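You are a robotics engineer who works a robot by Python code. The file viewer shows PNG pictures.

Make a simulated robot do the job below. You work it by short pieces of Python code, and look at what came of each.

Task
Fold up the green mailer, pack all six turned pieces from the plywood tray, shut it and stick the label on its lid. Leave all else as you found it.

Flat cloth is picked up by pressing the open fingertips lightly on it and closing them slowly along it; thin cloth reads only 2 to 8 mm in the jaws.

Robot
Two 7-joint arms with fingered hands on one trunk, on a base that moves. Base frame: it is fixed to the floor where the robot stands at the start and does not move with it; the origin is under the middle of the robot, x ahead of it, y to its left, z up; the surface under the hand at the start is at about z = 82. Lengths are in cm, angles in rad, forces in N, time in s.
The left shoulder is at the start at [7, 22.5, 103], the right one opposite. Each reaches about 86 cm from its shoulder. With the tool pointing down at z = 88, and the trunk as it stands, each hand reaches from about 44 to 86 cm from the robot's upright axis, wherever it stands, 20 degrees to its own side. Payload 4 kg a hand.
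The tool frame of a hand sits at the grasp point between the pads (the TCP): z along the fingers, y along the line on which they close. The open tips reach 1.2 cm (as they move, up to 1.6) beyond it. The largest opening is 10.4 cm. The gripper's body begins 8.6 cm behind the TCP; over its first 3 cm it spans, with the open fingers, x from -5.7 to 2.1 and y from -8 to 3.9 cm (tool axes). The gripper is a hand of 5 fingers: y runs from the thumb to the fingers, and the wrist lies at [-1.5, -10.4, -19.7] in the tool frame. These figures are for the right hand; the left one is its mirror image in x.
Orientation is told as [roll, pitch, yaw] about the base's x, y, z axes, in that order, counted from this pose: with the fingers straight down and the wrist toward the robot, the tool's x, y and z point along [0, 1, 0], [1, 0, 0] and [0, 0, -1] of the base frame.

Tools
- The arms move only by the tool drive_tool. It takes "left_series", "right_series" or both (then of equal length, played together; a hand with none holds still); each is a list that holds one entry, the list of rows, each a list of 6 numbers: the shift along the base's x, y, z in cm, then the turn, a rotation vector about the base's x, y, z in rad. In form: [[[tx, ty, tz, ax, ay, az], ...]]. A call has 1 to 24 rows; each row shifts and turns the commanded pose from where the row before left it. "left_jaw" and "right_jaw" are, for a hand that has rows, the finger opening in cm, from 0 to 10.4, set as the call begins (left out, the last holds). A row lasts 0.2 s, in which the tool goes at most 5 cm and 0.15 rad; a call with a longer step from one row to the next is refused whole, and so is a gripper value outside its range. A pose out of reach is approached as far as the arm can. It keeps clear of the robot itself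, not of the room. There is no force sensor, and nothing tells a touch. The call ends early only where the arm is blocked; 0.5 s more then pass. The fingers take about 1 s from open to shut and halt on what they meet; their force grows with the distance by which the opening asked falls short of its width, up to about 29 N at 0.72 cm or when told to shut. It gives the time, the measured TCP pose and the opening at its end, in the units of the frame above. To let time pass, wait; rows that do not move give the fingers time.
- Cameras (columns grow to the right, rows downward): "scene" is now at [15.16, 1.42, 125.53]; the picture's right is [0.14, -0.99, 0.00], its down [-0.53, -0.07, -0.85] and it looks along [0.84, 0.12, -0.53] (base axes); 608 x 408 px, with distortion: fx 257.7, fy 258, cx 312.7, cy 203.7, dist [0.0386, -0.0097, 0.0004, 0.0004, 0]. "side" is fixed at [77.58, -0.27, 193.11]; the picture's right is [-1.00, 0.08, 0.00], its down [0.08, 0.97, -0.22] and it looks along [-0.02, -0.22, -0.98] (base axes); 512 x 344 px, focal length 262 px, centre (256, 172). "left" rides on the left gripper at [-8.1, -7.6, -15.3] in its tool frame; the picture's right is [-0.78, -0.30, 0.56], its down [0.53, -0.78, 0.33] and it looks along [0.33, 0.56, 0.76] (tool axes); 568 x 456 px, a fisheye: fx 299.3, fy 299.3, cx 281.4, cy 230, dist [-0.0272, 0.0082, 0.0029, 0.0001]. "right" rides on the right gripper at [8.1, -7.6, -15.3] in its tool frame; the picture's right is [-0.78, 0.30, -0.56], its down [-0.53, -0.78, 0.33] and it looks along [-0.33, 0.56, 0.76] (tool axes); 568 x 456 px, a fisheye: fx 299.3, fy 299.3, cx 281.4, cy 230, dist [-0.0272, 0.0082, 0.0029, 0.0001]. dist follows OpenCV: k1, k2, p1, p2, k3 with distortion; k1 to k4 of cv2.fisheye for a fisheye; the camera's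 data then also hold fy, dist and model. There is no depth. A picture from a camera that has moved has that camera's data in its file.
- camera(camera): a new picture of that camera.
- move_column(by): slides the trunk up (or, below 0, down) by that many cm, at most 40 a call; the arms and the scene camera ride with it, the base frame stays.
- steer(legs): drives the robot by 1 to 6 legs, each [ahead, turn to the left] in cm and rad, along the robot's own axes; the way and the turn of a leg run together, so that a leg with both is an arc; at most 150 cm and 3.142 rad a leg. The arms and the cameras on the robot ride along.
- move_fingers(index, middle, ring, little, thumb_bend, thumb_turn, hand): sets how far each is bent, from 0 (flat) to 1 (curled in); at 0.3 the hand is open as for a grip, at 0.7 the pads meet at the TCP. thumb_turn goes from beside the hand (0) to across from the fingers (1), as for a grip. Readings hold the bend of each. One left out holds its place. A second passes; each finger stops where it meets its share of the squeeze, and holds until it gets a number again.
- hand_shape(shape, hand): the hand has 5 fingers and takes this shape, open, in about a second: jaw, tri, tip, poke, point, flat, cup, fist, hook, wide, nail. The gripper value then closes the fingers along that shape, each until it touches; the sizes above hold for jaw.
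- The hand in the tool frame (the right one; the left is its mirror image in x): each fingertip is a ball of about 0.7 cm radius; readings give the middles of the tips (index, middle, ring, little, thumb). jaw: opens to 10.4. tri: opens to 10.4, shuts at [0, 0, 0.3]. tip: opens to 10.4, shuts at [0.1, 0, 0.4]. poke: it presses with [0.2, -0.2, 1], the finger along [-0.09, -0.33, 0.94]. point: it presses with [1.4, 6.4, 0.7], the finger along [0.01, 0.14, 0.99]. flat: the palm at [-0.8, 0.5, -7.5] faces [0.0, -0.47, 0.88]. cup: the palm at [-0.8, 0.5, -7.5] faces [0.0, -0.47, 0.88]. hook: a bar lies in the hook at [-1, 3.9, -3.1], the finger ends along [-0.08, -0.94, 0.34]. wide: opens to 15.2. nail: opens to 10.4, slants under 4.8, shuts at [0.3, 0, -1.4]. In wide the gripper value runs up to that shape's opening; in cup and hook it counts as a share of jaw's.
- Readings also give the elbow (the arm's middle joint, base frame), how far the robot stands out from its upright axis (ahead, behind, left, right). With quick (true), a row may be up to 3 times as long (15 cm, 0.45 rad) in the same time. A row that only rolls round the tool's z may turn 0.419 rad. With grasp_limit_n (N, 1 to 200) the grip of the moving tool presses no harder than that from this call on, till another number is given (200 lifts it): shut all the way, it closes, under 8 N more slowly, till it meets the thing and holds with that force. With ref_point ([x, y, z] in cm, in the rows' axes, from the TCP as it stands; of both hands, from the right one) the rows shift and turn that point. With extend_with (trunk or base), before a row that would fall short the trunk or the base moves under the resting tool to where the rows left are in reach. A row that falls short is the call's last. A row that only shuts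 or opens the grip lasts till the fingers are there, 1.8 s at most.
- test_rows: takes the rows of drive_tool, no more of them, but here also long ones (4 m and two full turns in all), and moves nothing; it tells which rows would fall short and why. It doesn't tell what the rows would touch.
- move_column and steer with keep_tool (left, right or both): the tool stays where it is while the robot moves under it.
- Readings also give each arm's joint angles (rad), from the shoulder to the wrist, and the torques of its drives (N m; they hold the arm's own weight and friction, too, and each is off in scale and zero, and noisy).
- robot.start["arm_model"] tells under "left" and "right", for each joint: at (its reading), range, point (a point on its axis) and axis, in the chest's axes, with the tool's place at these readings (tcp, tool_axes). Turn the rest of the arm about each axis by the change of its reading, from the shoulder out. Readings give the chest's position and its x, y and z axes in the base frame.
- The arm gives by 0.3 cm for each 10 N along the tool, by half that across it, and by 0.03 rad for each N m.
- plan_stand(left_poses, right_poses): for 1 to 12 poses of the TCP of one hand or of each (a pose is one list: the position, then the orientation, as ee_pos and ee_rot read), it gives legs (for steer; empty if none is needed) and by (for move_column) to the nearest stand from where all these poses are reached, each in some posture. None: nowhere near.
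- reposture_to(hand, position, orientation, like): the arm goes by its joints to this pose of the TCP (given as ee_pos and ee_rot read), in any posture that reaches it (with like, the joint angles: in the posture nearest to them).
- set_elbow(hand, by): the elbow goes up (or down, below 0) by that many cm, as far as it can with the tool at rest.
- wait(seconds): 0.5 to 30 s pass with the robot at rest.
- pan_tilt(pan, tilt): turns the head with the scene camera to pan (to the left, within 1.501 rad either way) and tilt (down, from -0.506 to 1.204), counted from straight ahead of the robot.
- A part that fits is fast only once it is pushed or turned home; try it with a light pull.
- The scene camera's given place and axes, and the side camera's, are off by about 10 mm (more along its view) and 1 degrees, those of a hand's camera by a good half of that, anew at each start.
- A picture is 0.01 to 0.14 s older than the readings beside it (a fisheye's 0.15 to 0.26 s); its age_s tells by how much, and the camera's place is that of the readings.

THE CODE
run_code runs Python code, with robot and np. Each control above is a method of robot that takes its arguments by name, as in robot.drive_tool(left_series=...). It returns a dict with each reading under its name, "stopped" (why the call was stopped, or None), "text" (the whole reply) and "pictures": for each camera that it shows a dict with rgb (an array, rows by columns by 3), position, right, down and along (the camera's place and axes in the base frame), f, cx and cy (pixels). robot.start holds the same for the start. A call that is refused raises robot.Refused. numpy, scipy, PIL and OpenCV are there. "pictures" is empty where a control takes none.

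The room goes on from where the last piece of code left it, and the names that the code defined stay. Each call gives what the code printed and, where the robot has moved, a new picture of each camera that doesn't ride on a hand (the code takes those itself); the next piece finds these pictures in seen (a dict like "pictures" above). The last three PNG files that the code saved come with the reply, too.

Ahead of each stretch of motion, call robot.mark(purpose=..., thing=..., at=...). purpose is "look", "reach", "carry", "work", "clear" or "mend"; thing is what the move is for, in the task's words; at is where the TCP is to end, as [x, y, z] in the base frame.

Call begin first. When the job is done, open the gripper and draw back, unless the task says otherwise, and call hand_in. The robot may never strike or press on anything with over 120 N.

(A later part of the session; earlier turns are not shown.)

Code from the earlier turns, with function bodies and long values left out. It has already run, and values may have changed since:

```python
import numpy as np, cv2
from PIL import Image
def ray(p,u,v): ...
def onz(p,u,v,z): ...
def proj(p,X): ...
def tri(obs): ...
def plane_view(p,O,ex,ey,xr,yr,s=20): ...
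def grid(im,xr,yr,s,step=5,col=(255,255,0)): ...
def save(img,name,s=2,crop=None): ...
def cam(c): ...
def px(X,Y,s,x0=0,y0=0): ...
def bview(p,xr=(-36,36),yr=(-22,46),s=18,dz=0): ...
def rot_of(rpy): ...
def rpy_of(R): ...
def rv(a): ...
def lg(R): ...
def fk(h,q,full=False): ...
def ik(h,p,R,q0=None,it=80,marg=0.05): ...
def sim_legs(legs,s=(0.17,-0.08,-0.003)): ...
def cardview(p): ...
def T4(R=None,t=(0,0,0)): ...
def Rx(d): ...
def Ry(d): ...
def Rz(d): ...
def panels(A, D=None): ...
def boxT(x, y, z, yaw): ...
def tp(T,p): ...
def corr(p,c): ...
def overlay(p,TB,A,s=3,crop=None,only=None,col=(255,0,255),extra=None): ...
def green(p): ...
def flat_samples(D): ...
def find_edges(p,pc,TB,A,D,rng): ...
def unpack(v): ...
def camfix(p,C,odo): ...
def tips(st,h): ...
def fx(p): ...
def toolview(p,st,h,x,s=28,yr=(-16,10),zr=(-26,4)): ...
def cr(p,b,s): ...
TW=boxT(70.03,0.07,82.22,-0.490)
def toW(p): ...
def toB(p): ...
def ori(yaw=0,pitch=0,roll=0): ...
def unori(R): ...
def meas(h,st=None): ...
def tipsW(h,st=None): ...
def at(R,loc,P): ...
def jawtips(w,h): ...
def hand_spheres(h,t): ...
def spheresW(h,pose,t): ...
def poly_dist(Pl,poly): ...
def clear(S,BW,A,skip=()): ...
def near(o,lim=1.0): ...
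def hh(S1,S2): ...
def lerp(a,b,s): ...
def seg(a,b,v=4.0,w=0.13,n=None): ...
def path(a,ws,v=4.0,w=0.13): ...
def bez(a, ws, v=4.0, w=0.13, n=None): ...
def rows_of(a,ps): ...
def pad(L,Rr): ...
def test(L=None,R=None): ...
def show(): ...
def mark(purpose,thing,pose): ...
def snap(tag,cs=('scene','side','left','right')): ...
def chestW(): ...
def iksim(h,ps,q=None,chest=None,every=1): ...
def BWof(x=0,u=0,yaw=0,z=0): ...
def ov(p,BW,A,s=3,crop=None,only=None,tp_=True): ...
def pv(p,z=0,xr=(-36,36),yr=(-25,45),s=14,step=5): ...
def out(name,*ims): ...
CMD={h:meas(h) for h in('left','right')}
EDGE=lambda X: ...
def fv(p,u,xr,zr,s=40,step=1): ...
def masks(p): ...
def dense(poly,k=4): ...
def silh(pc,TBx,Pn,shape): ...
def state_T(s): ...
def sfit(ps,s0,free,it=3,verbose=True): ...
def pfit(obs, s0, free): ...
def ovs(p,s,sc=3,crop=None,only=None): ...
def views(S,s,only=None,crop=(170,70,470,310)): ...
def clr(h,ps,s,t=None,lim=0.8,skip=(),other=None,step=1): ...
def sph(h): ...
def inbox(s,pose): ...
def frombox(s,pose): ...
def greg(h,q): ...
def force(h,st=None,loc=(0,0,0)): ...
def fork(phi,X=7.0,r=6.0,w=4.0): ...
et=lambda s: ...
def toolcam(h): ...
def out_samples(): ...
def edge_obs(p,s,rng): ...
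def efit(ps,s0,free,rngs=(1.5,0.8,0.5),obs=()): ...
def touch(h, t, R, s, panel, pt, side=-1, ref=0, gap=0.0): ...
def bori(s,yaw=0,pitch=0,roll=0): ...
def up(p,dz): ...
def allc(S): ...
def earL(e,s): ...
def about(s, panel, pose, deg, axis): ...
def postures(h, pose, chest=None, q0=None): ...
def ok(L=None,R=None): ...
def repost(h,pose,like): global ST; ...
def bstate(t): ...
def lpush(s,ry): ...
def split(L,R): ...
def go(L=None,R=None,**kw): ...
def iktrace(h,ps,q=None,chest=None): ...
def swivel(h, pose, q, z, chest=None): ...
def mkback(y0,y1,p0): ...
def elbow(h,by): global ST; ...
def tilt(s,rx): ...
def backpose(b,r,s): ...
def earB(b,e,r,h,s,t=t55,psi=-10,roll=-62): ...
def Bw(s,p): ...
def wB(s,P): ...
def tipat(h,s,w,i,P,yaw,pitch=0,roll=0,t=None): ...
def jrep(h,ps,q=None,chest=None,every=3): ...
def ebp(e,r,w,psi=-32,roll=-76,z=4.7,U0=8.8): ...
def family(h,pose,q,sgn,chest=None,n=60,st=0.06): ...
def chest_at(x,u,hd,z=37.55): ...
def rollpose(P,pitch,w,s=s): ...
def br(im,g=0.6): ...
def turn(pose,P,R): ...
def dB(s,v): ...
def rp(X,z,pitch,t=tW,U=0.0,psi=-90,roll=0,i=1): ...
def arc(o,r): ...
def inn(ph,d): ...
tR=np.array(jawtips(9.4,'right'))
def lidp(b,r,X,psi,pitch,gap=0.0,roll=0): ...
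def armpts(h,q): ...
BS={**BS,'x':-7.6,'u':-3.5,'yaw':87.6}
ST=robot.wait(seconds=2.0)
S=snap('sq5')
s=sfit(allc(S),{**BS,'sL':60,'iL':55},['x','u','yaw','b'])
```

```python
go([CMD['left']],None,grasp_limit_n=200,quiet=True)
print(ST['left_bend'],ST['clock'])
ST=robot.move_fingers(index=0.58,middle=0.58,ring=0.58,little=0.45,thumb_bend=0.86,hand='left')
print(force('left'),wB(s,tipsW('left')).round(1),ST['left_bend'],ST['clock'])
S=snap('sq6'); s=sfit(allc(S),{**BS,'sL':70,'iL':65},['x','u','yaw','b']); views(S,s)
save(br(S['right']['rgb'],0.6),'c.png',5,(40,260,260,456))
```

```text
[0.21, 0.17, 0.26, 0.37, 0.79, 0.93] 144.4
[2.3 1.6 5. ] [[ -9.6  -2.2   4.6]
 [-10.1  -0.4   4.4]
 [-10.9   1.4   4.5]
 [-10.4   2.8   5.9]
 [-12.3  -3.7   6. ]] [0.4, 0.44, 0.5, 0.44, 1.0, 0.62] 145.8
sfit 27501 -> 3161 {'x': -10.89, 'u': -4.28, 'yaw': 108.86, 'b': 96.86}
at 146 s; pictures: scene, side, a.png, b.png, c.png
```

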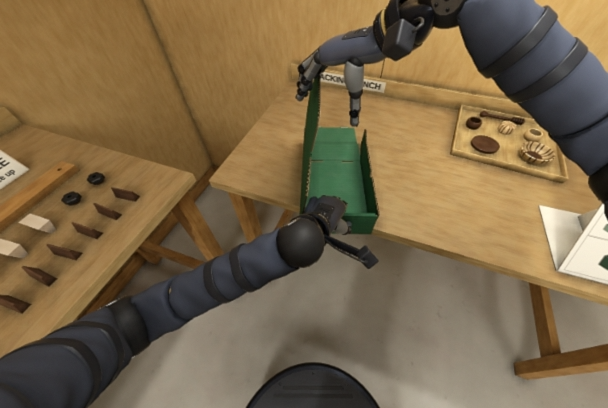

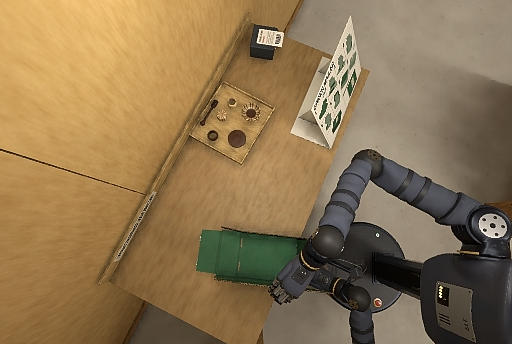

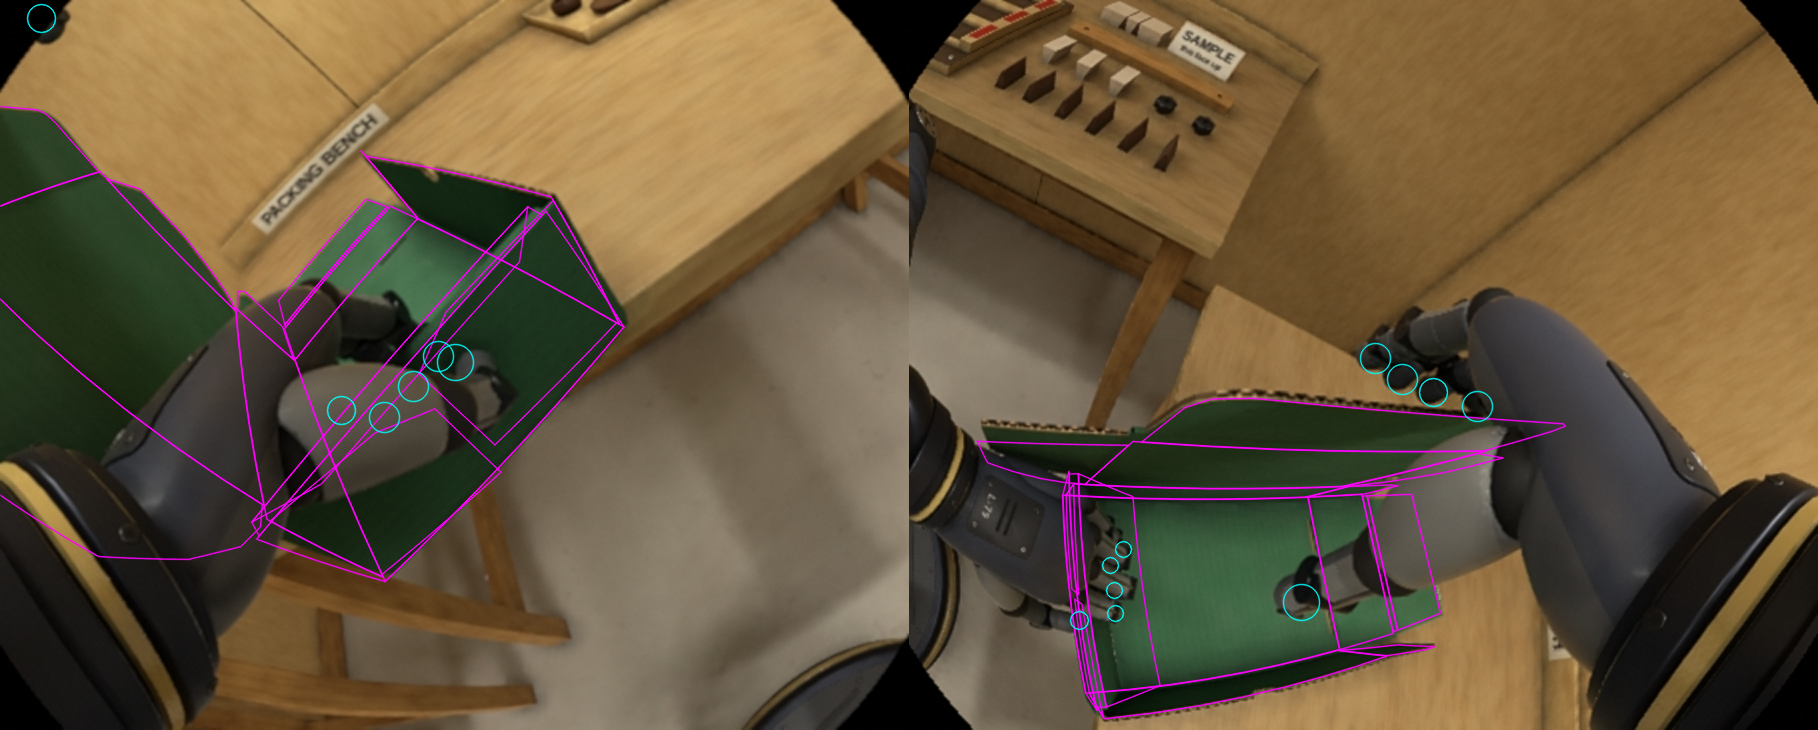

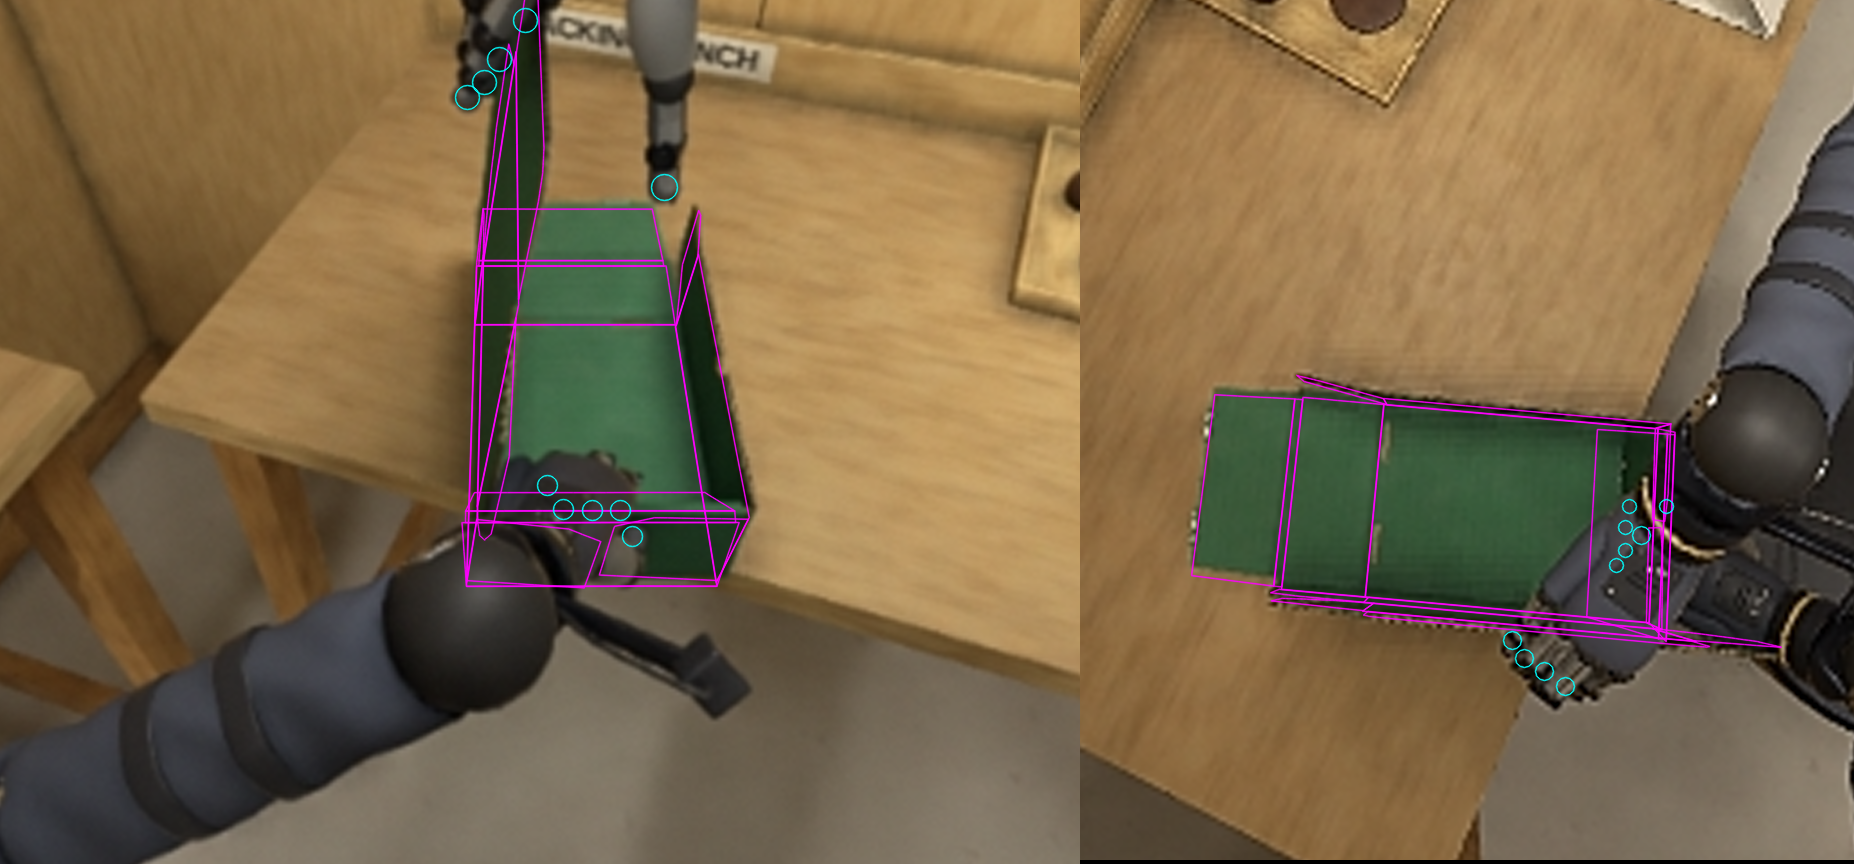

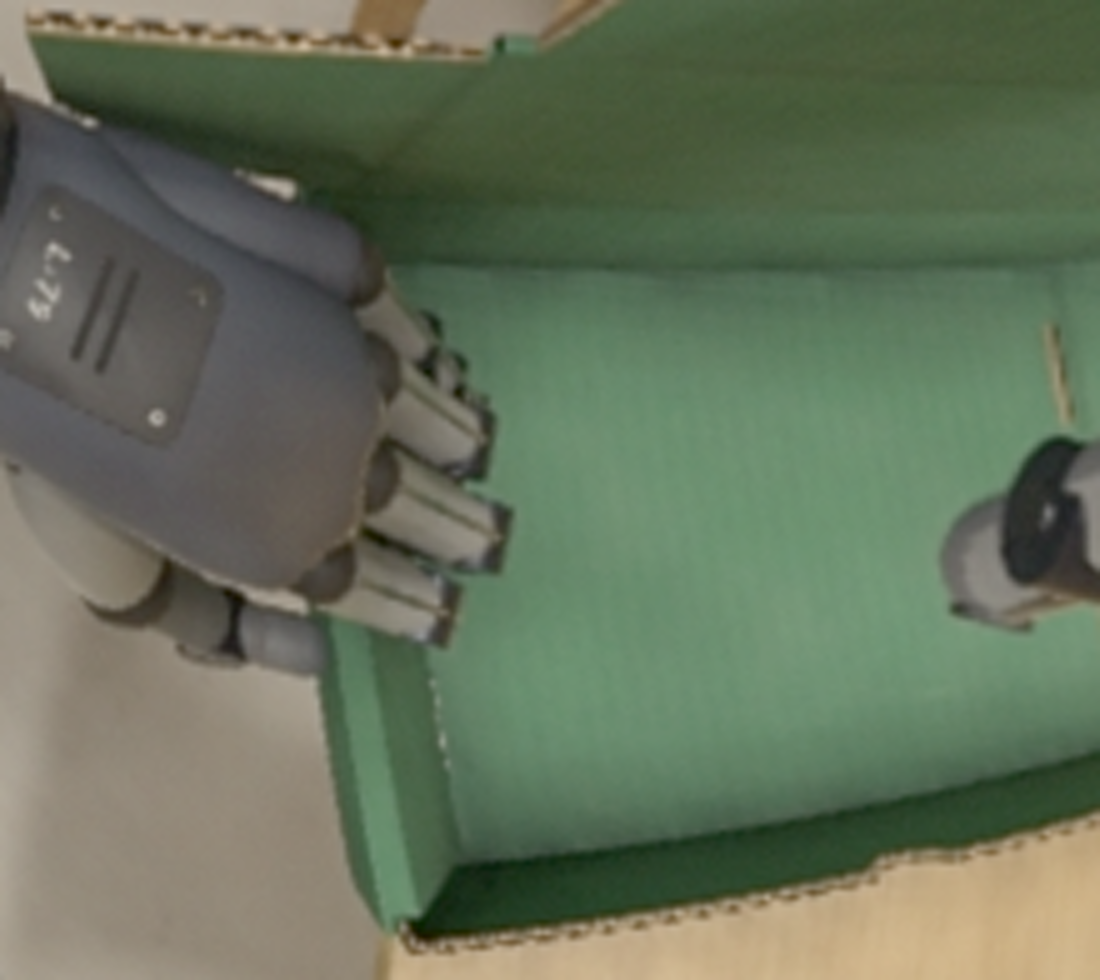

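```python
ST=robot.wait(seconds=0.5); show()
S=snap('sq7'); s=sfit(allc(S),{**s,'b':90,'l':9,'sL':85,'iL':85},['x','u','yaw','b','l','f']); s=efit(allc(S),s,['x','u','yaw','b','l','f','ry']); views(S,s)
print(force('left'),force('right'),wB(s,tipsW('left')).round(1),ST['left_bend'],ST['clock'],ST['left_fingertips'])
out('c.png',cv2.resize(br(S['right']['rgb'],0.6)[330:456,70:200],None,fx=7,fy=7,interpolation=cv2.INTER_CUBIC),cv2.resize(br(S['side']['rgb'],0.6)[225:295,270:330],None,fx=12,fy=12,interpolation=cv2.INTER_CUBIC))
```

```text
left p [ -6.84 -17.87   3.69] ypr [-2.2 12.9 -0.1] err [ 0.09 -0.16  0.04] [-0.1 -0.1  0.1] w 2.79 q [0.52, 0.283, -1.089, 2.03, -0.028, -1.389, 0.846] elb [-32. -50.  10.]
right p [-12.17  -9.25  28.82] ypr [79.6 10.2 -0.1] err [-0.    0.04 -0.01] [ 0.1  0.2 -0.2] w 9.47 q [1.363, 0.548, -1.007, 1.705, 1.431, -1.215, 0.005] elb [ 29. -17.  33.]
sfit 9153 -> 3178 {'x': -9.7, 'u': -5.42, 'yaw': 106.27, 'b': 89.47, 'l': 9.71, 'f': 90.07}
efit n [131, 154, 112, 63] rms 1.67 {'x': (-9.75, 0.0), 'u': (-5.33, 0.0), 'yaw': (106.61, 0.1), 'b': (89.19, 0.3), 'l': (9.93, 0.4), 'f': (88.91, 0.3), 'ry': (-0.62, 0.1)}
[ 0.7 -1.5  2.1] [ 0.2 -0.5  0.1] [[-10.4  -0.7   4.2]
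 [-10.3   1.1   3.9]
 [ -9.7   2.8   4.4]
 [ -7.7   3.6   5.8]
 [-14.   -3.    5. ]] [0.55, 0.58, 0.57, 0.45, 0.83, 0.72] 146.6 [[-0.65, 2.74, 0.19], [1.06, 2.28, 0.38], [2.88, 2.36, -0.04], [4.32, 4.22, -1.13], [-3.96, 0.38, -1.09]]
at 147 s; pictures: scene, side, a.png, b.png, c.png
```

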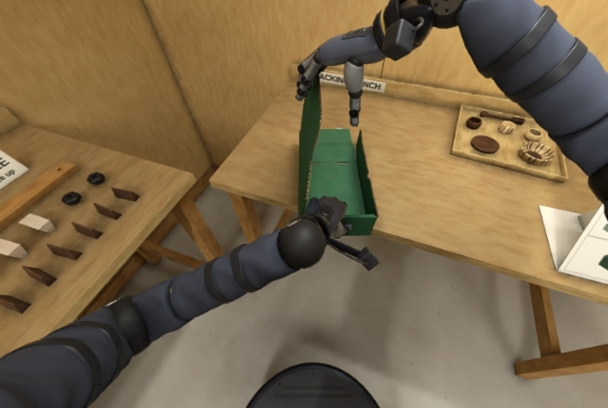

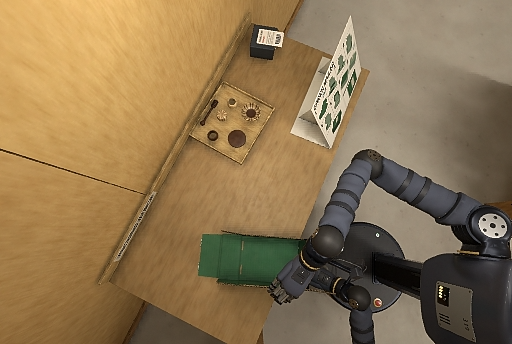

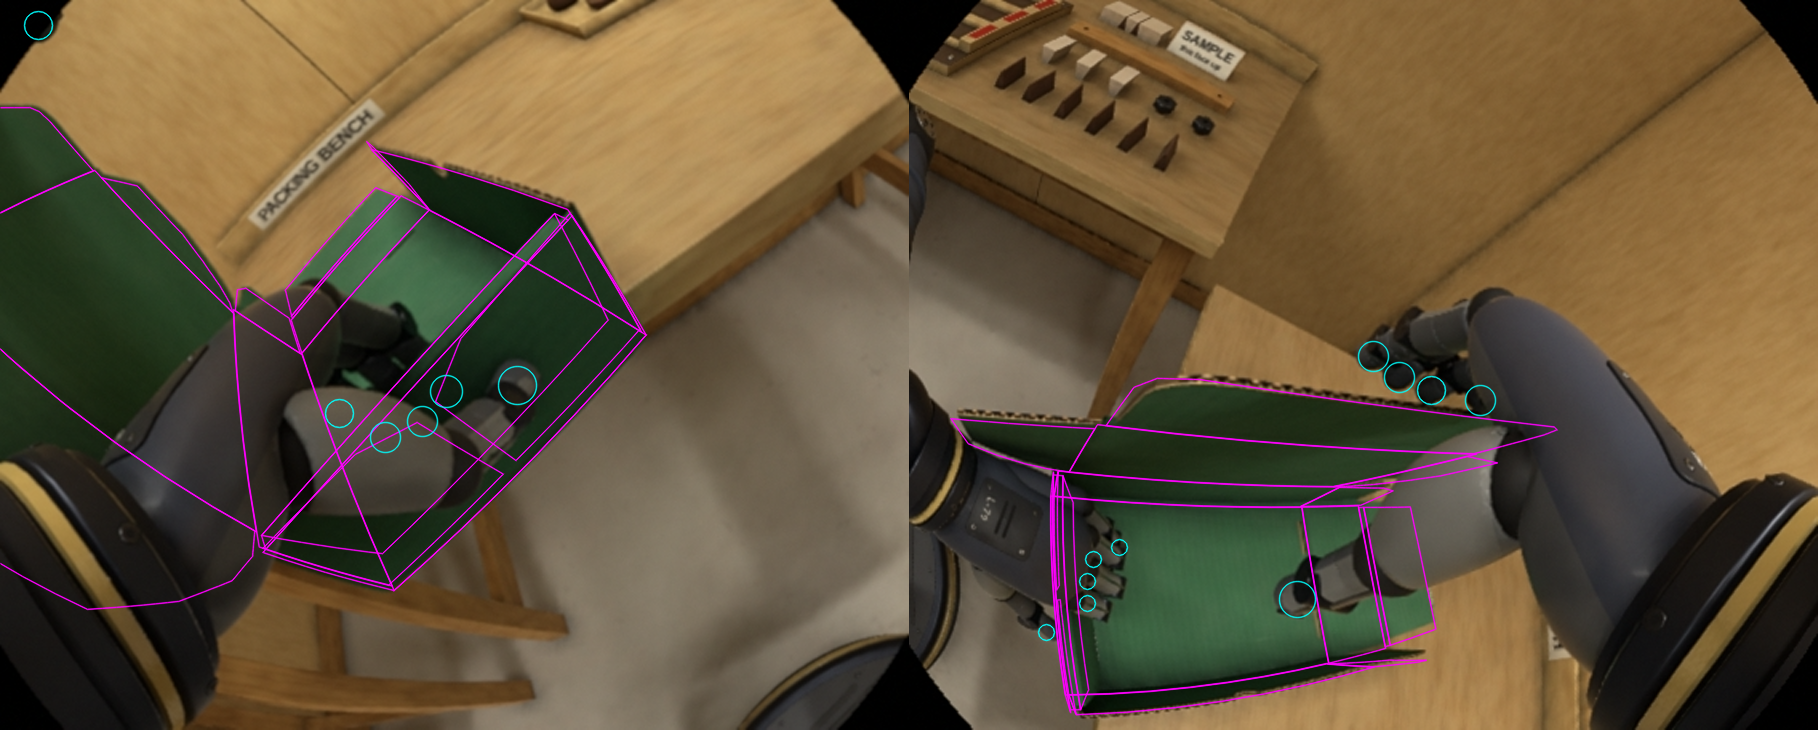

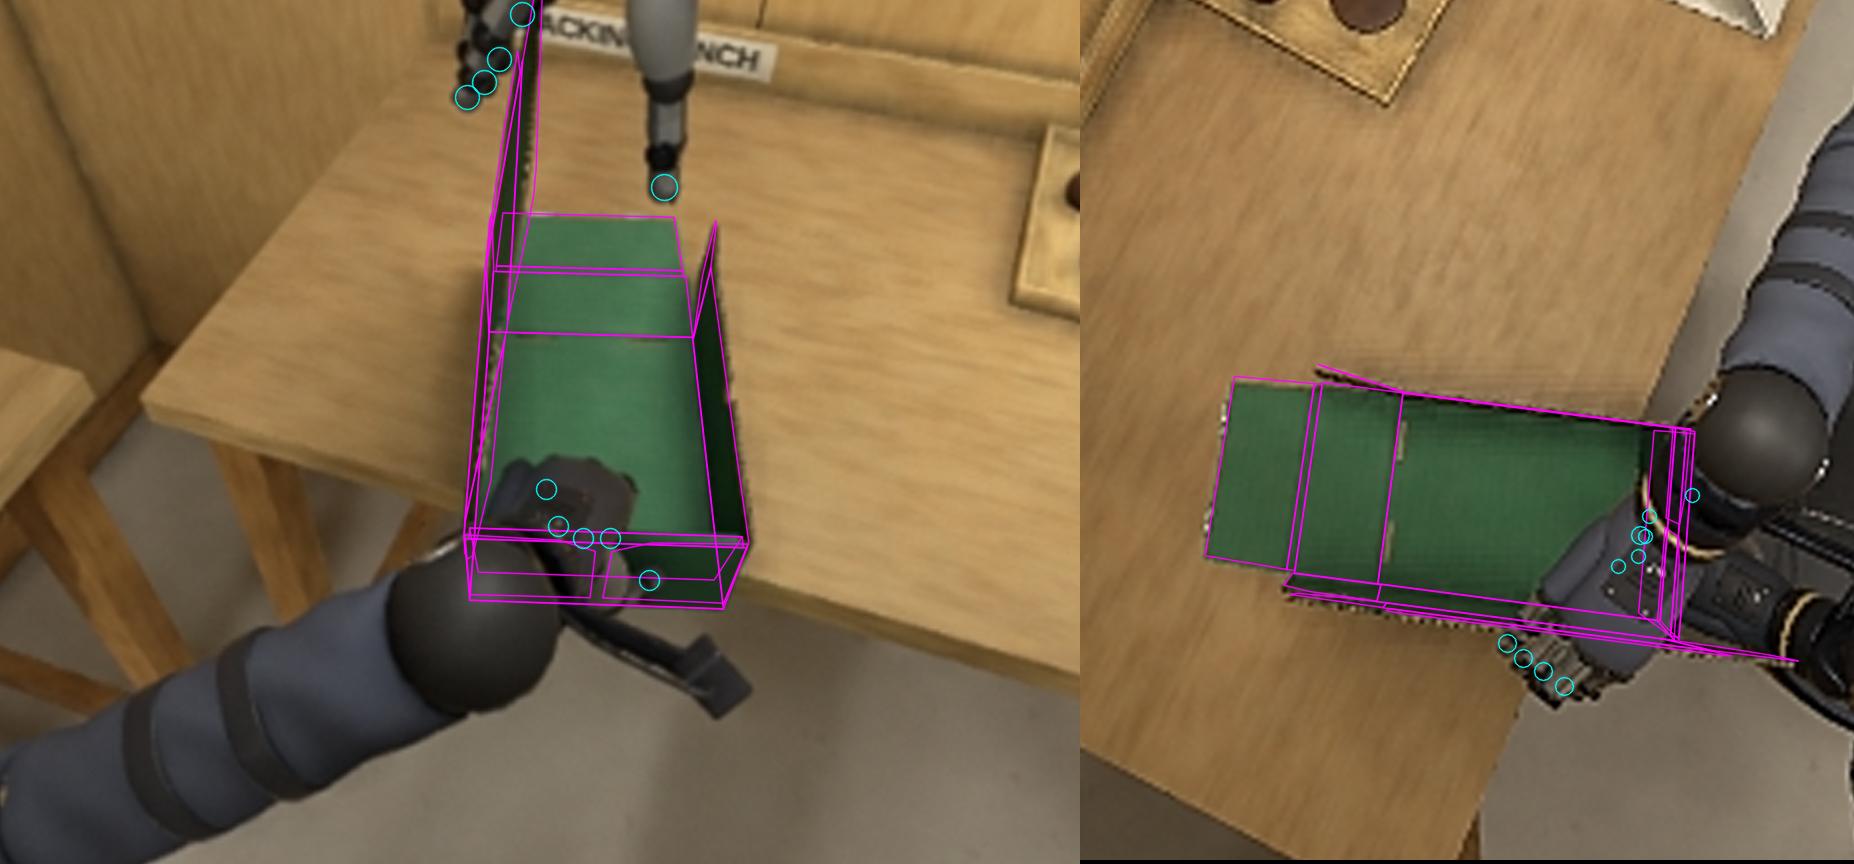

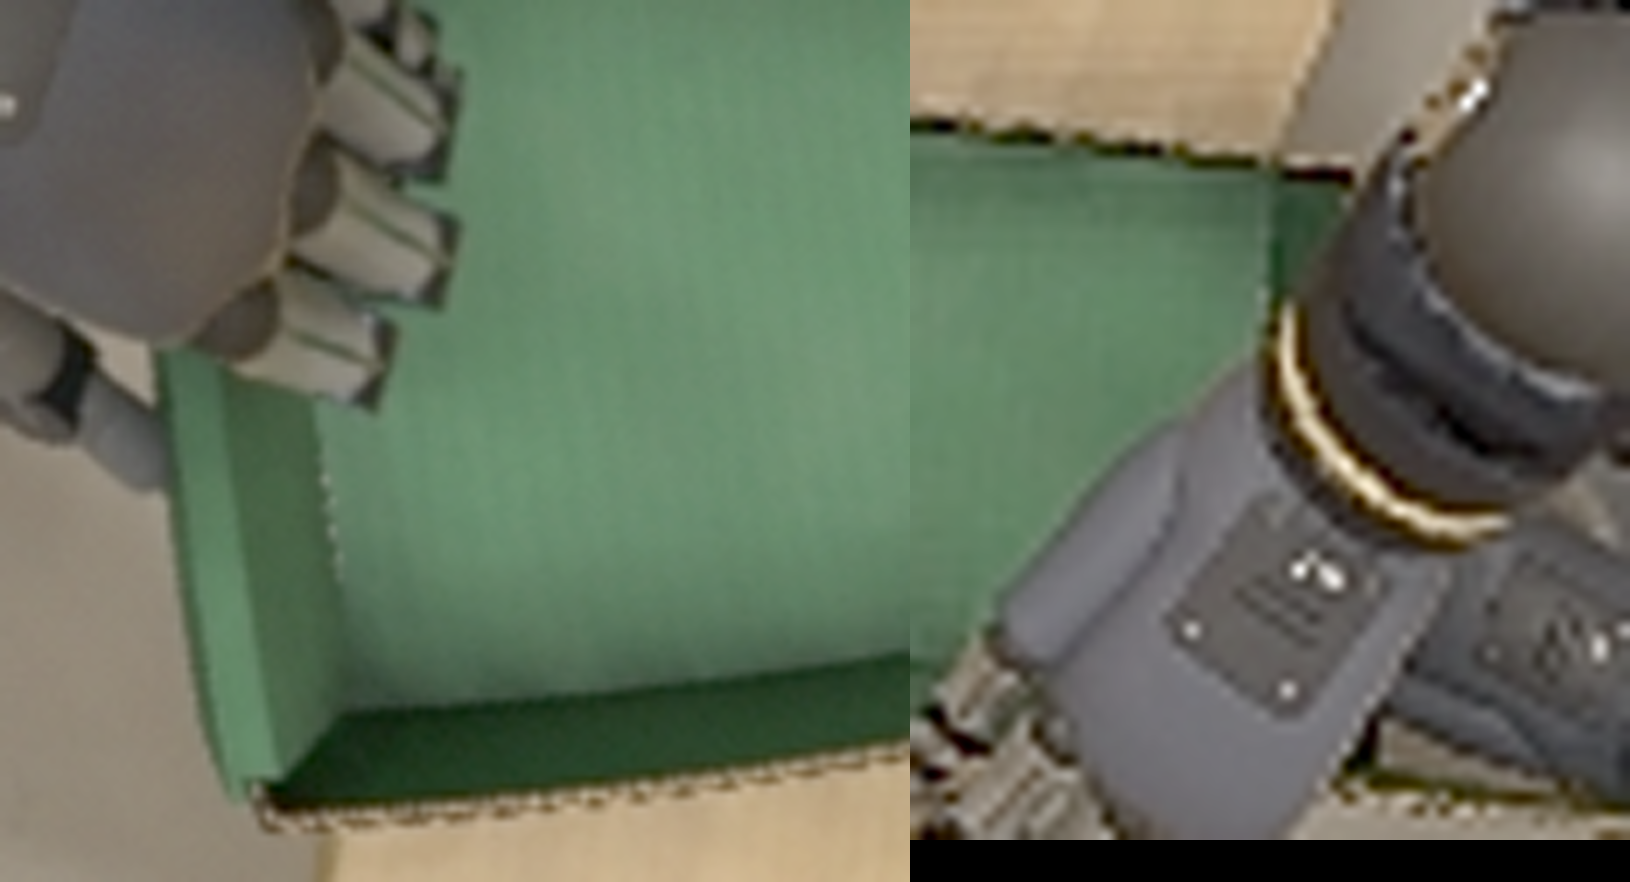

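```python
BS={**s,'ry':0,'l':0,'b':89,'f':89,'efL':90,'ebL':90,'oL':90,'sL':83,'iL':83}; s=dict(BS)
print(wB(s,meas('left')[0]))
La=(Bw(s,(-12.4,0.6,3.6)),bori(s,-92,6,0))
PL=seg(CMD['left'],La,n=5)
c=CMD['right']; Ra=(c[0]+np.array([-1.5,0,6.0]),c[1]); Rb=(np.array([2.0,-4,33.0]),ori(75,0,0))
PR=[(c[0]+np.array([-1.5,0,1.0]),c[1]),(c[0]+np.array([-2.5,0,4.0]),c[1])]; PR+=bez(PR[-1],[(c[0]+np.array([-2,0,9.0]),c[1]),(Rb[0]+[0,0,4],Rb[1])],v=4.5)
clr('right',PR,s,t=tR,lim=1.0,other=sph('left')); print(len(PR))
mark('mend','left inner wall of the green mailer',La)
go(PL,PR,lj=0.0)
S=snap('sq8'); s=sfit(allc(S),{**s,'sL':88,'iL':88},['x','u','yaw','b','l']); s=efit(allc(S),s,['x','u','yaw','b','l','f','ry']); views(S,s)
print(force('left'),force('right'),wB(s,tipsW('left')).round(1),ST['left_bend'],ST['clock'],ST['left_fingertips'])
save(br(S['right']['rgb'],0.6),'c.png',2.4)
```

```text
[-12.853   0.798   3.69 ]
  right 0 [-13.7  -9.3  29.8] {'t': (-0.8, 11)} (15.5, 4, 20)
  right 1 [-14.7  -9.3  32.8] {'t': (0.9, 1)} (18.4, 4, 20)
7
left p [ -6.7  -17.4    4.05] ypr [14.   6.8  0.1] err [ 0.08 -0.02  0.45] [ 0.8  0.3 -0.6] w 2.31 q [0.531, 0.112, -1.054, 1.937, -0.12, -1.677, 0.976] elb [-27. -47.   9.]
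right p [ 1.83 -4.1  36.92] ypr [75.2  0.1 -0.1] err [-0.17 -0.1  -0.08] [0.1 0.1 0.2] w 9.47 q [1.564, 0.716, -0.935, 1.522, 1.648, -1.564, -0.161] elb [ 34. -18.  39.]
sfit 27781 -> 3244 {'x': -13.56, 'u': -5.97, 'yaw': 123.08, 'b': 91.44, 'l': -0.02}
efit n [129, 117, 104, 136] rms 1.53 {'x': (-13.89, 0.0), 'u': (-6.03, 0.0), 'yaw': (122.71, 0.1), 'b': (92.02, 0.4), 'l': (0.16, 0.5), 'f': (85.35, 0.3), 'ry': (-0.28, 0.1)}
[2.6 1.3 7.7] [ 0.  -0.1 -0.6] [[-10.5  -1.2   4.1]
 [-10.5   0.5   4. ]
 [-10.5   2.1   4.4]
 [-10.    3.5   5.6]
 [-13.6  -1.4   4.4]] [0.52, 0.54, 0.6, 0.59, 0.77, 0.95] 149.8 [[-0.29, 3.19, 0.4], [1.35, 2.58, 0.46], [2.85, 2.14, -0.04], [4.29, 2.31, -1.25], [-1.5, 0.37, -0.29]]
at 150 s; pictures: scene, side, a.png, b.png, c.png
```

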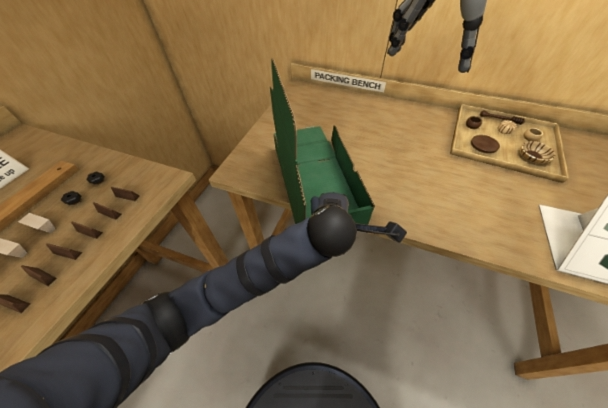

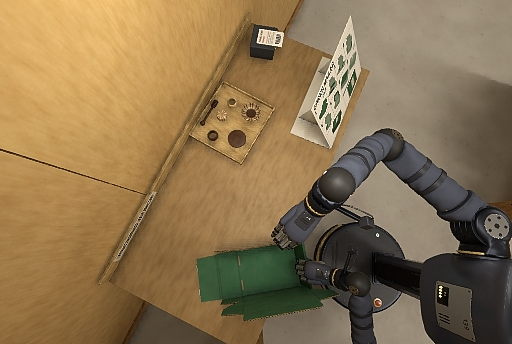

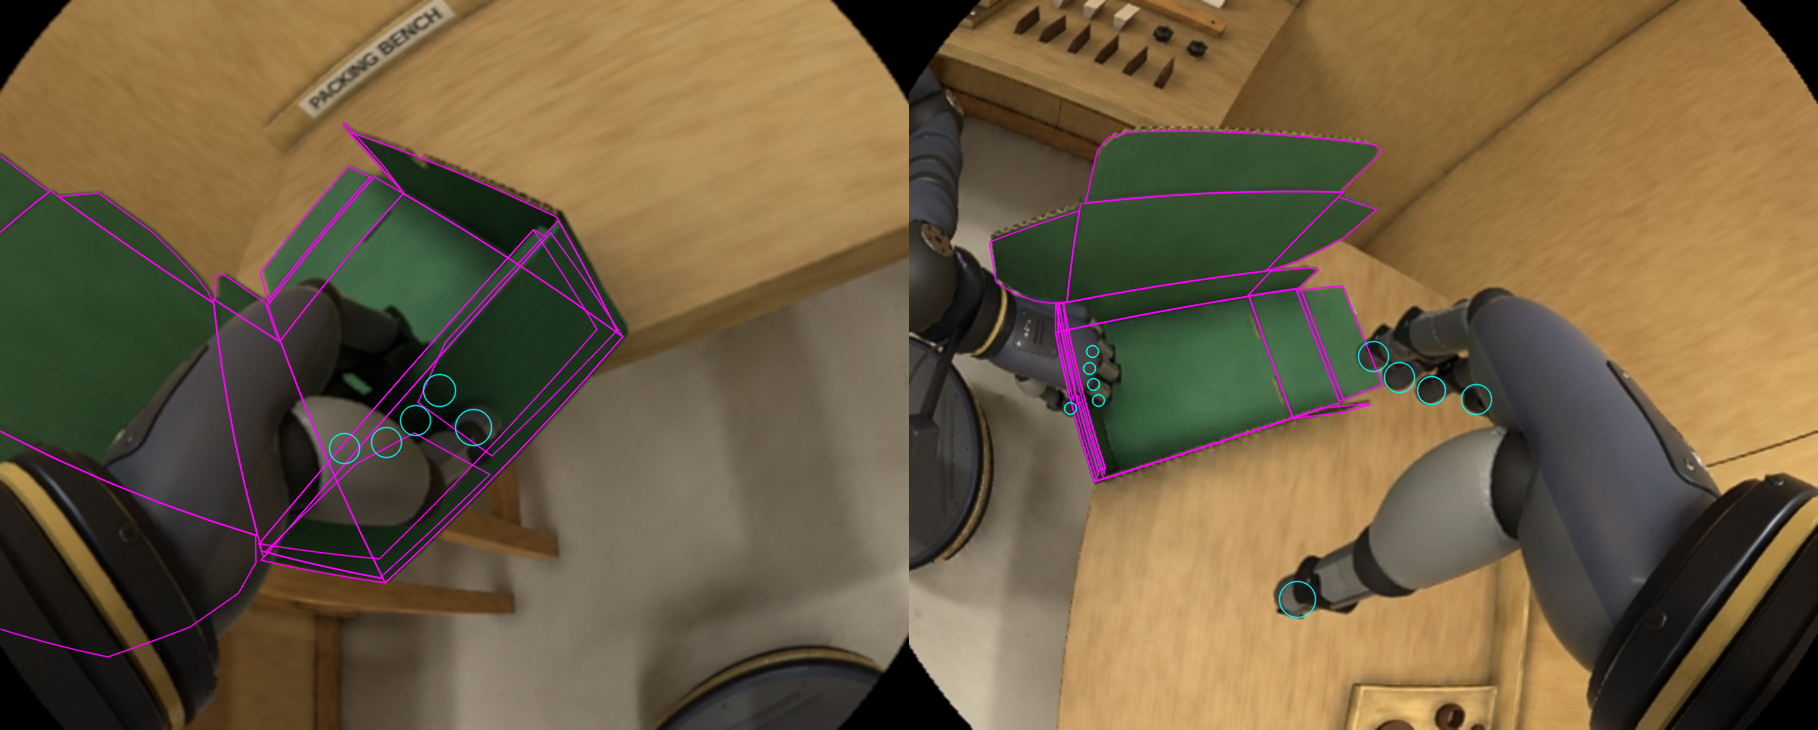

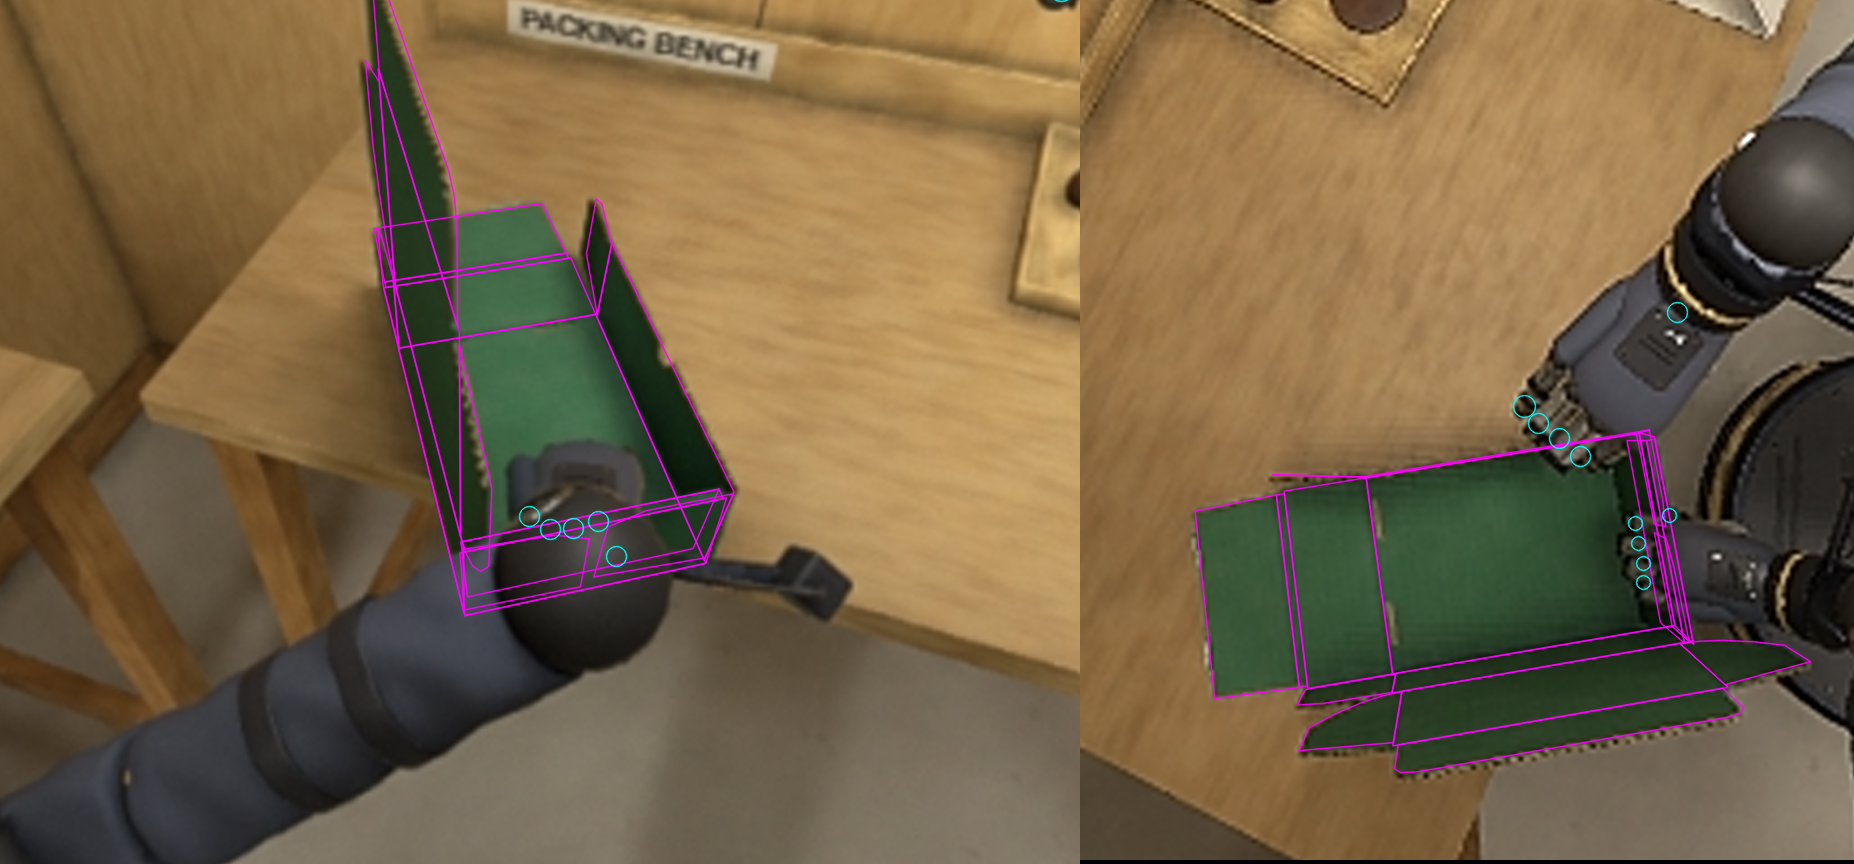

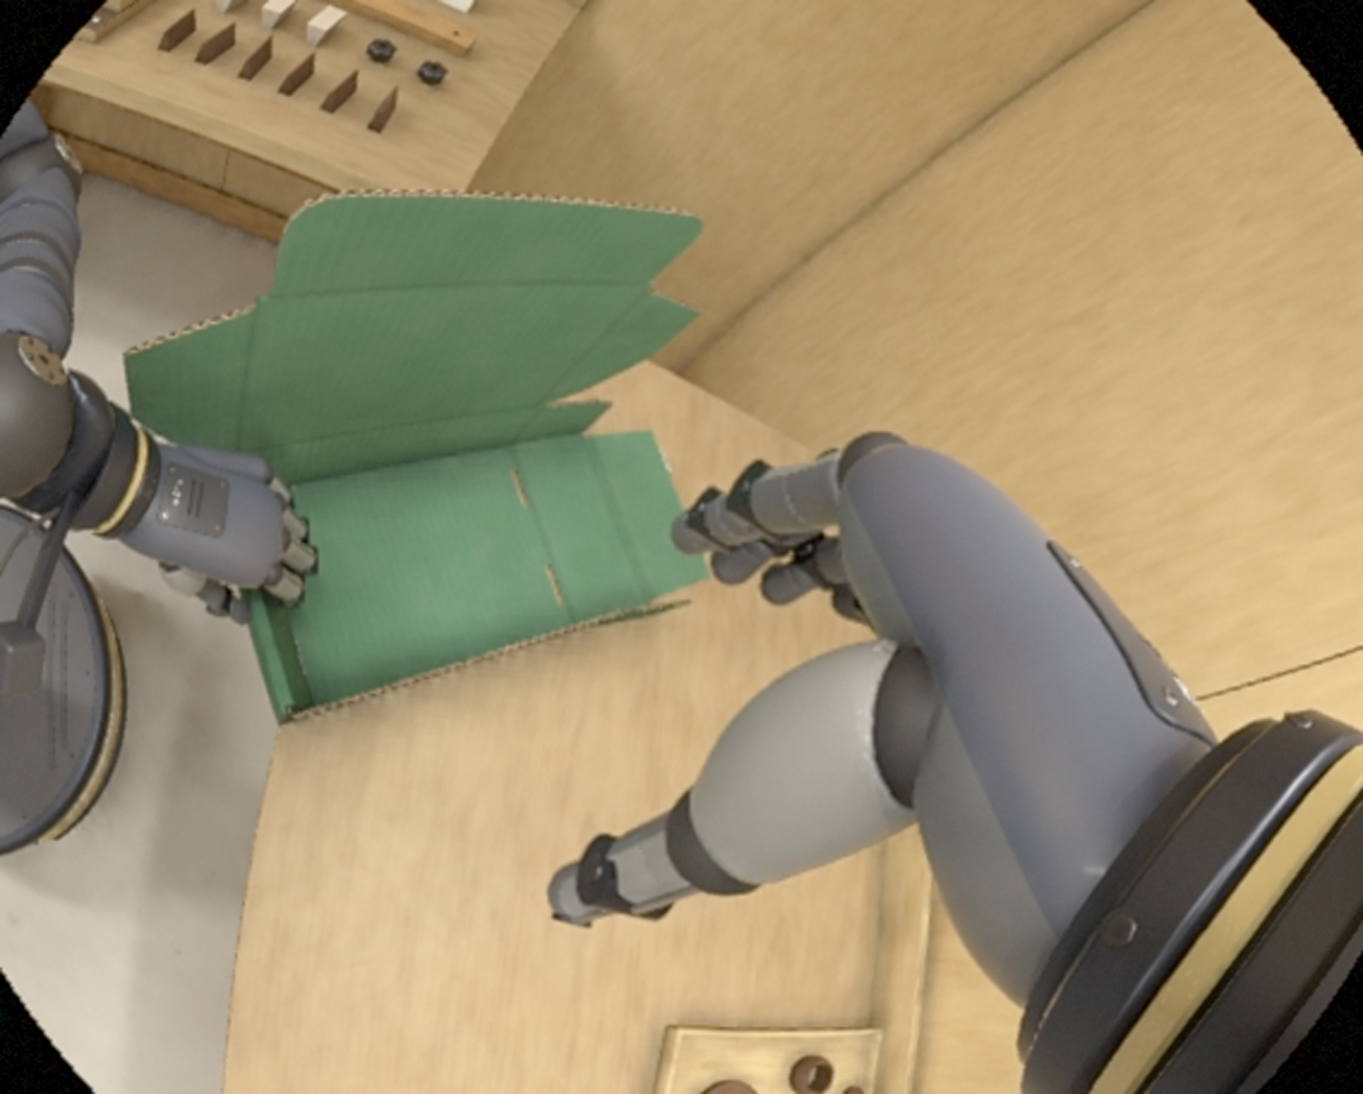

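```python
pr_=dict(S['right'],rgb=br(S['right']['rgb'],0.55)); pl_=dict(S['left'],rgb=br(S['left']['rgb'],0.55))
out('a.png',ovs(pr_,s,9,(85,185,165,310),only=['zz']),ovs(pr_,s,9,(85,185,165,310),only=['base','oL','sL']))
out('b.png',ovs(pl_,s,5,(250,100,420,280),only=['zz']),ovs(pl_,s,5,(250,100,420,280),only=['base','oL','sL','f']))
T=TW@state_T(s)
im=grid(plane_view(fx(pr_),T[:3,3],T[:3,0],T[:3,1],(-18,16),(-11,11),36),(-18,16),(-11,11),36,2); Image.fromarray(im).save('c.png')
```

```text
at 150 s; pictures: a.png, b.png, c.png
```

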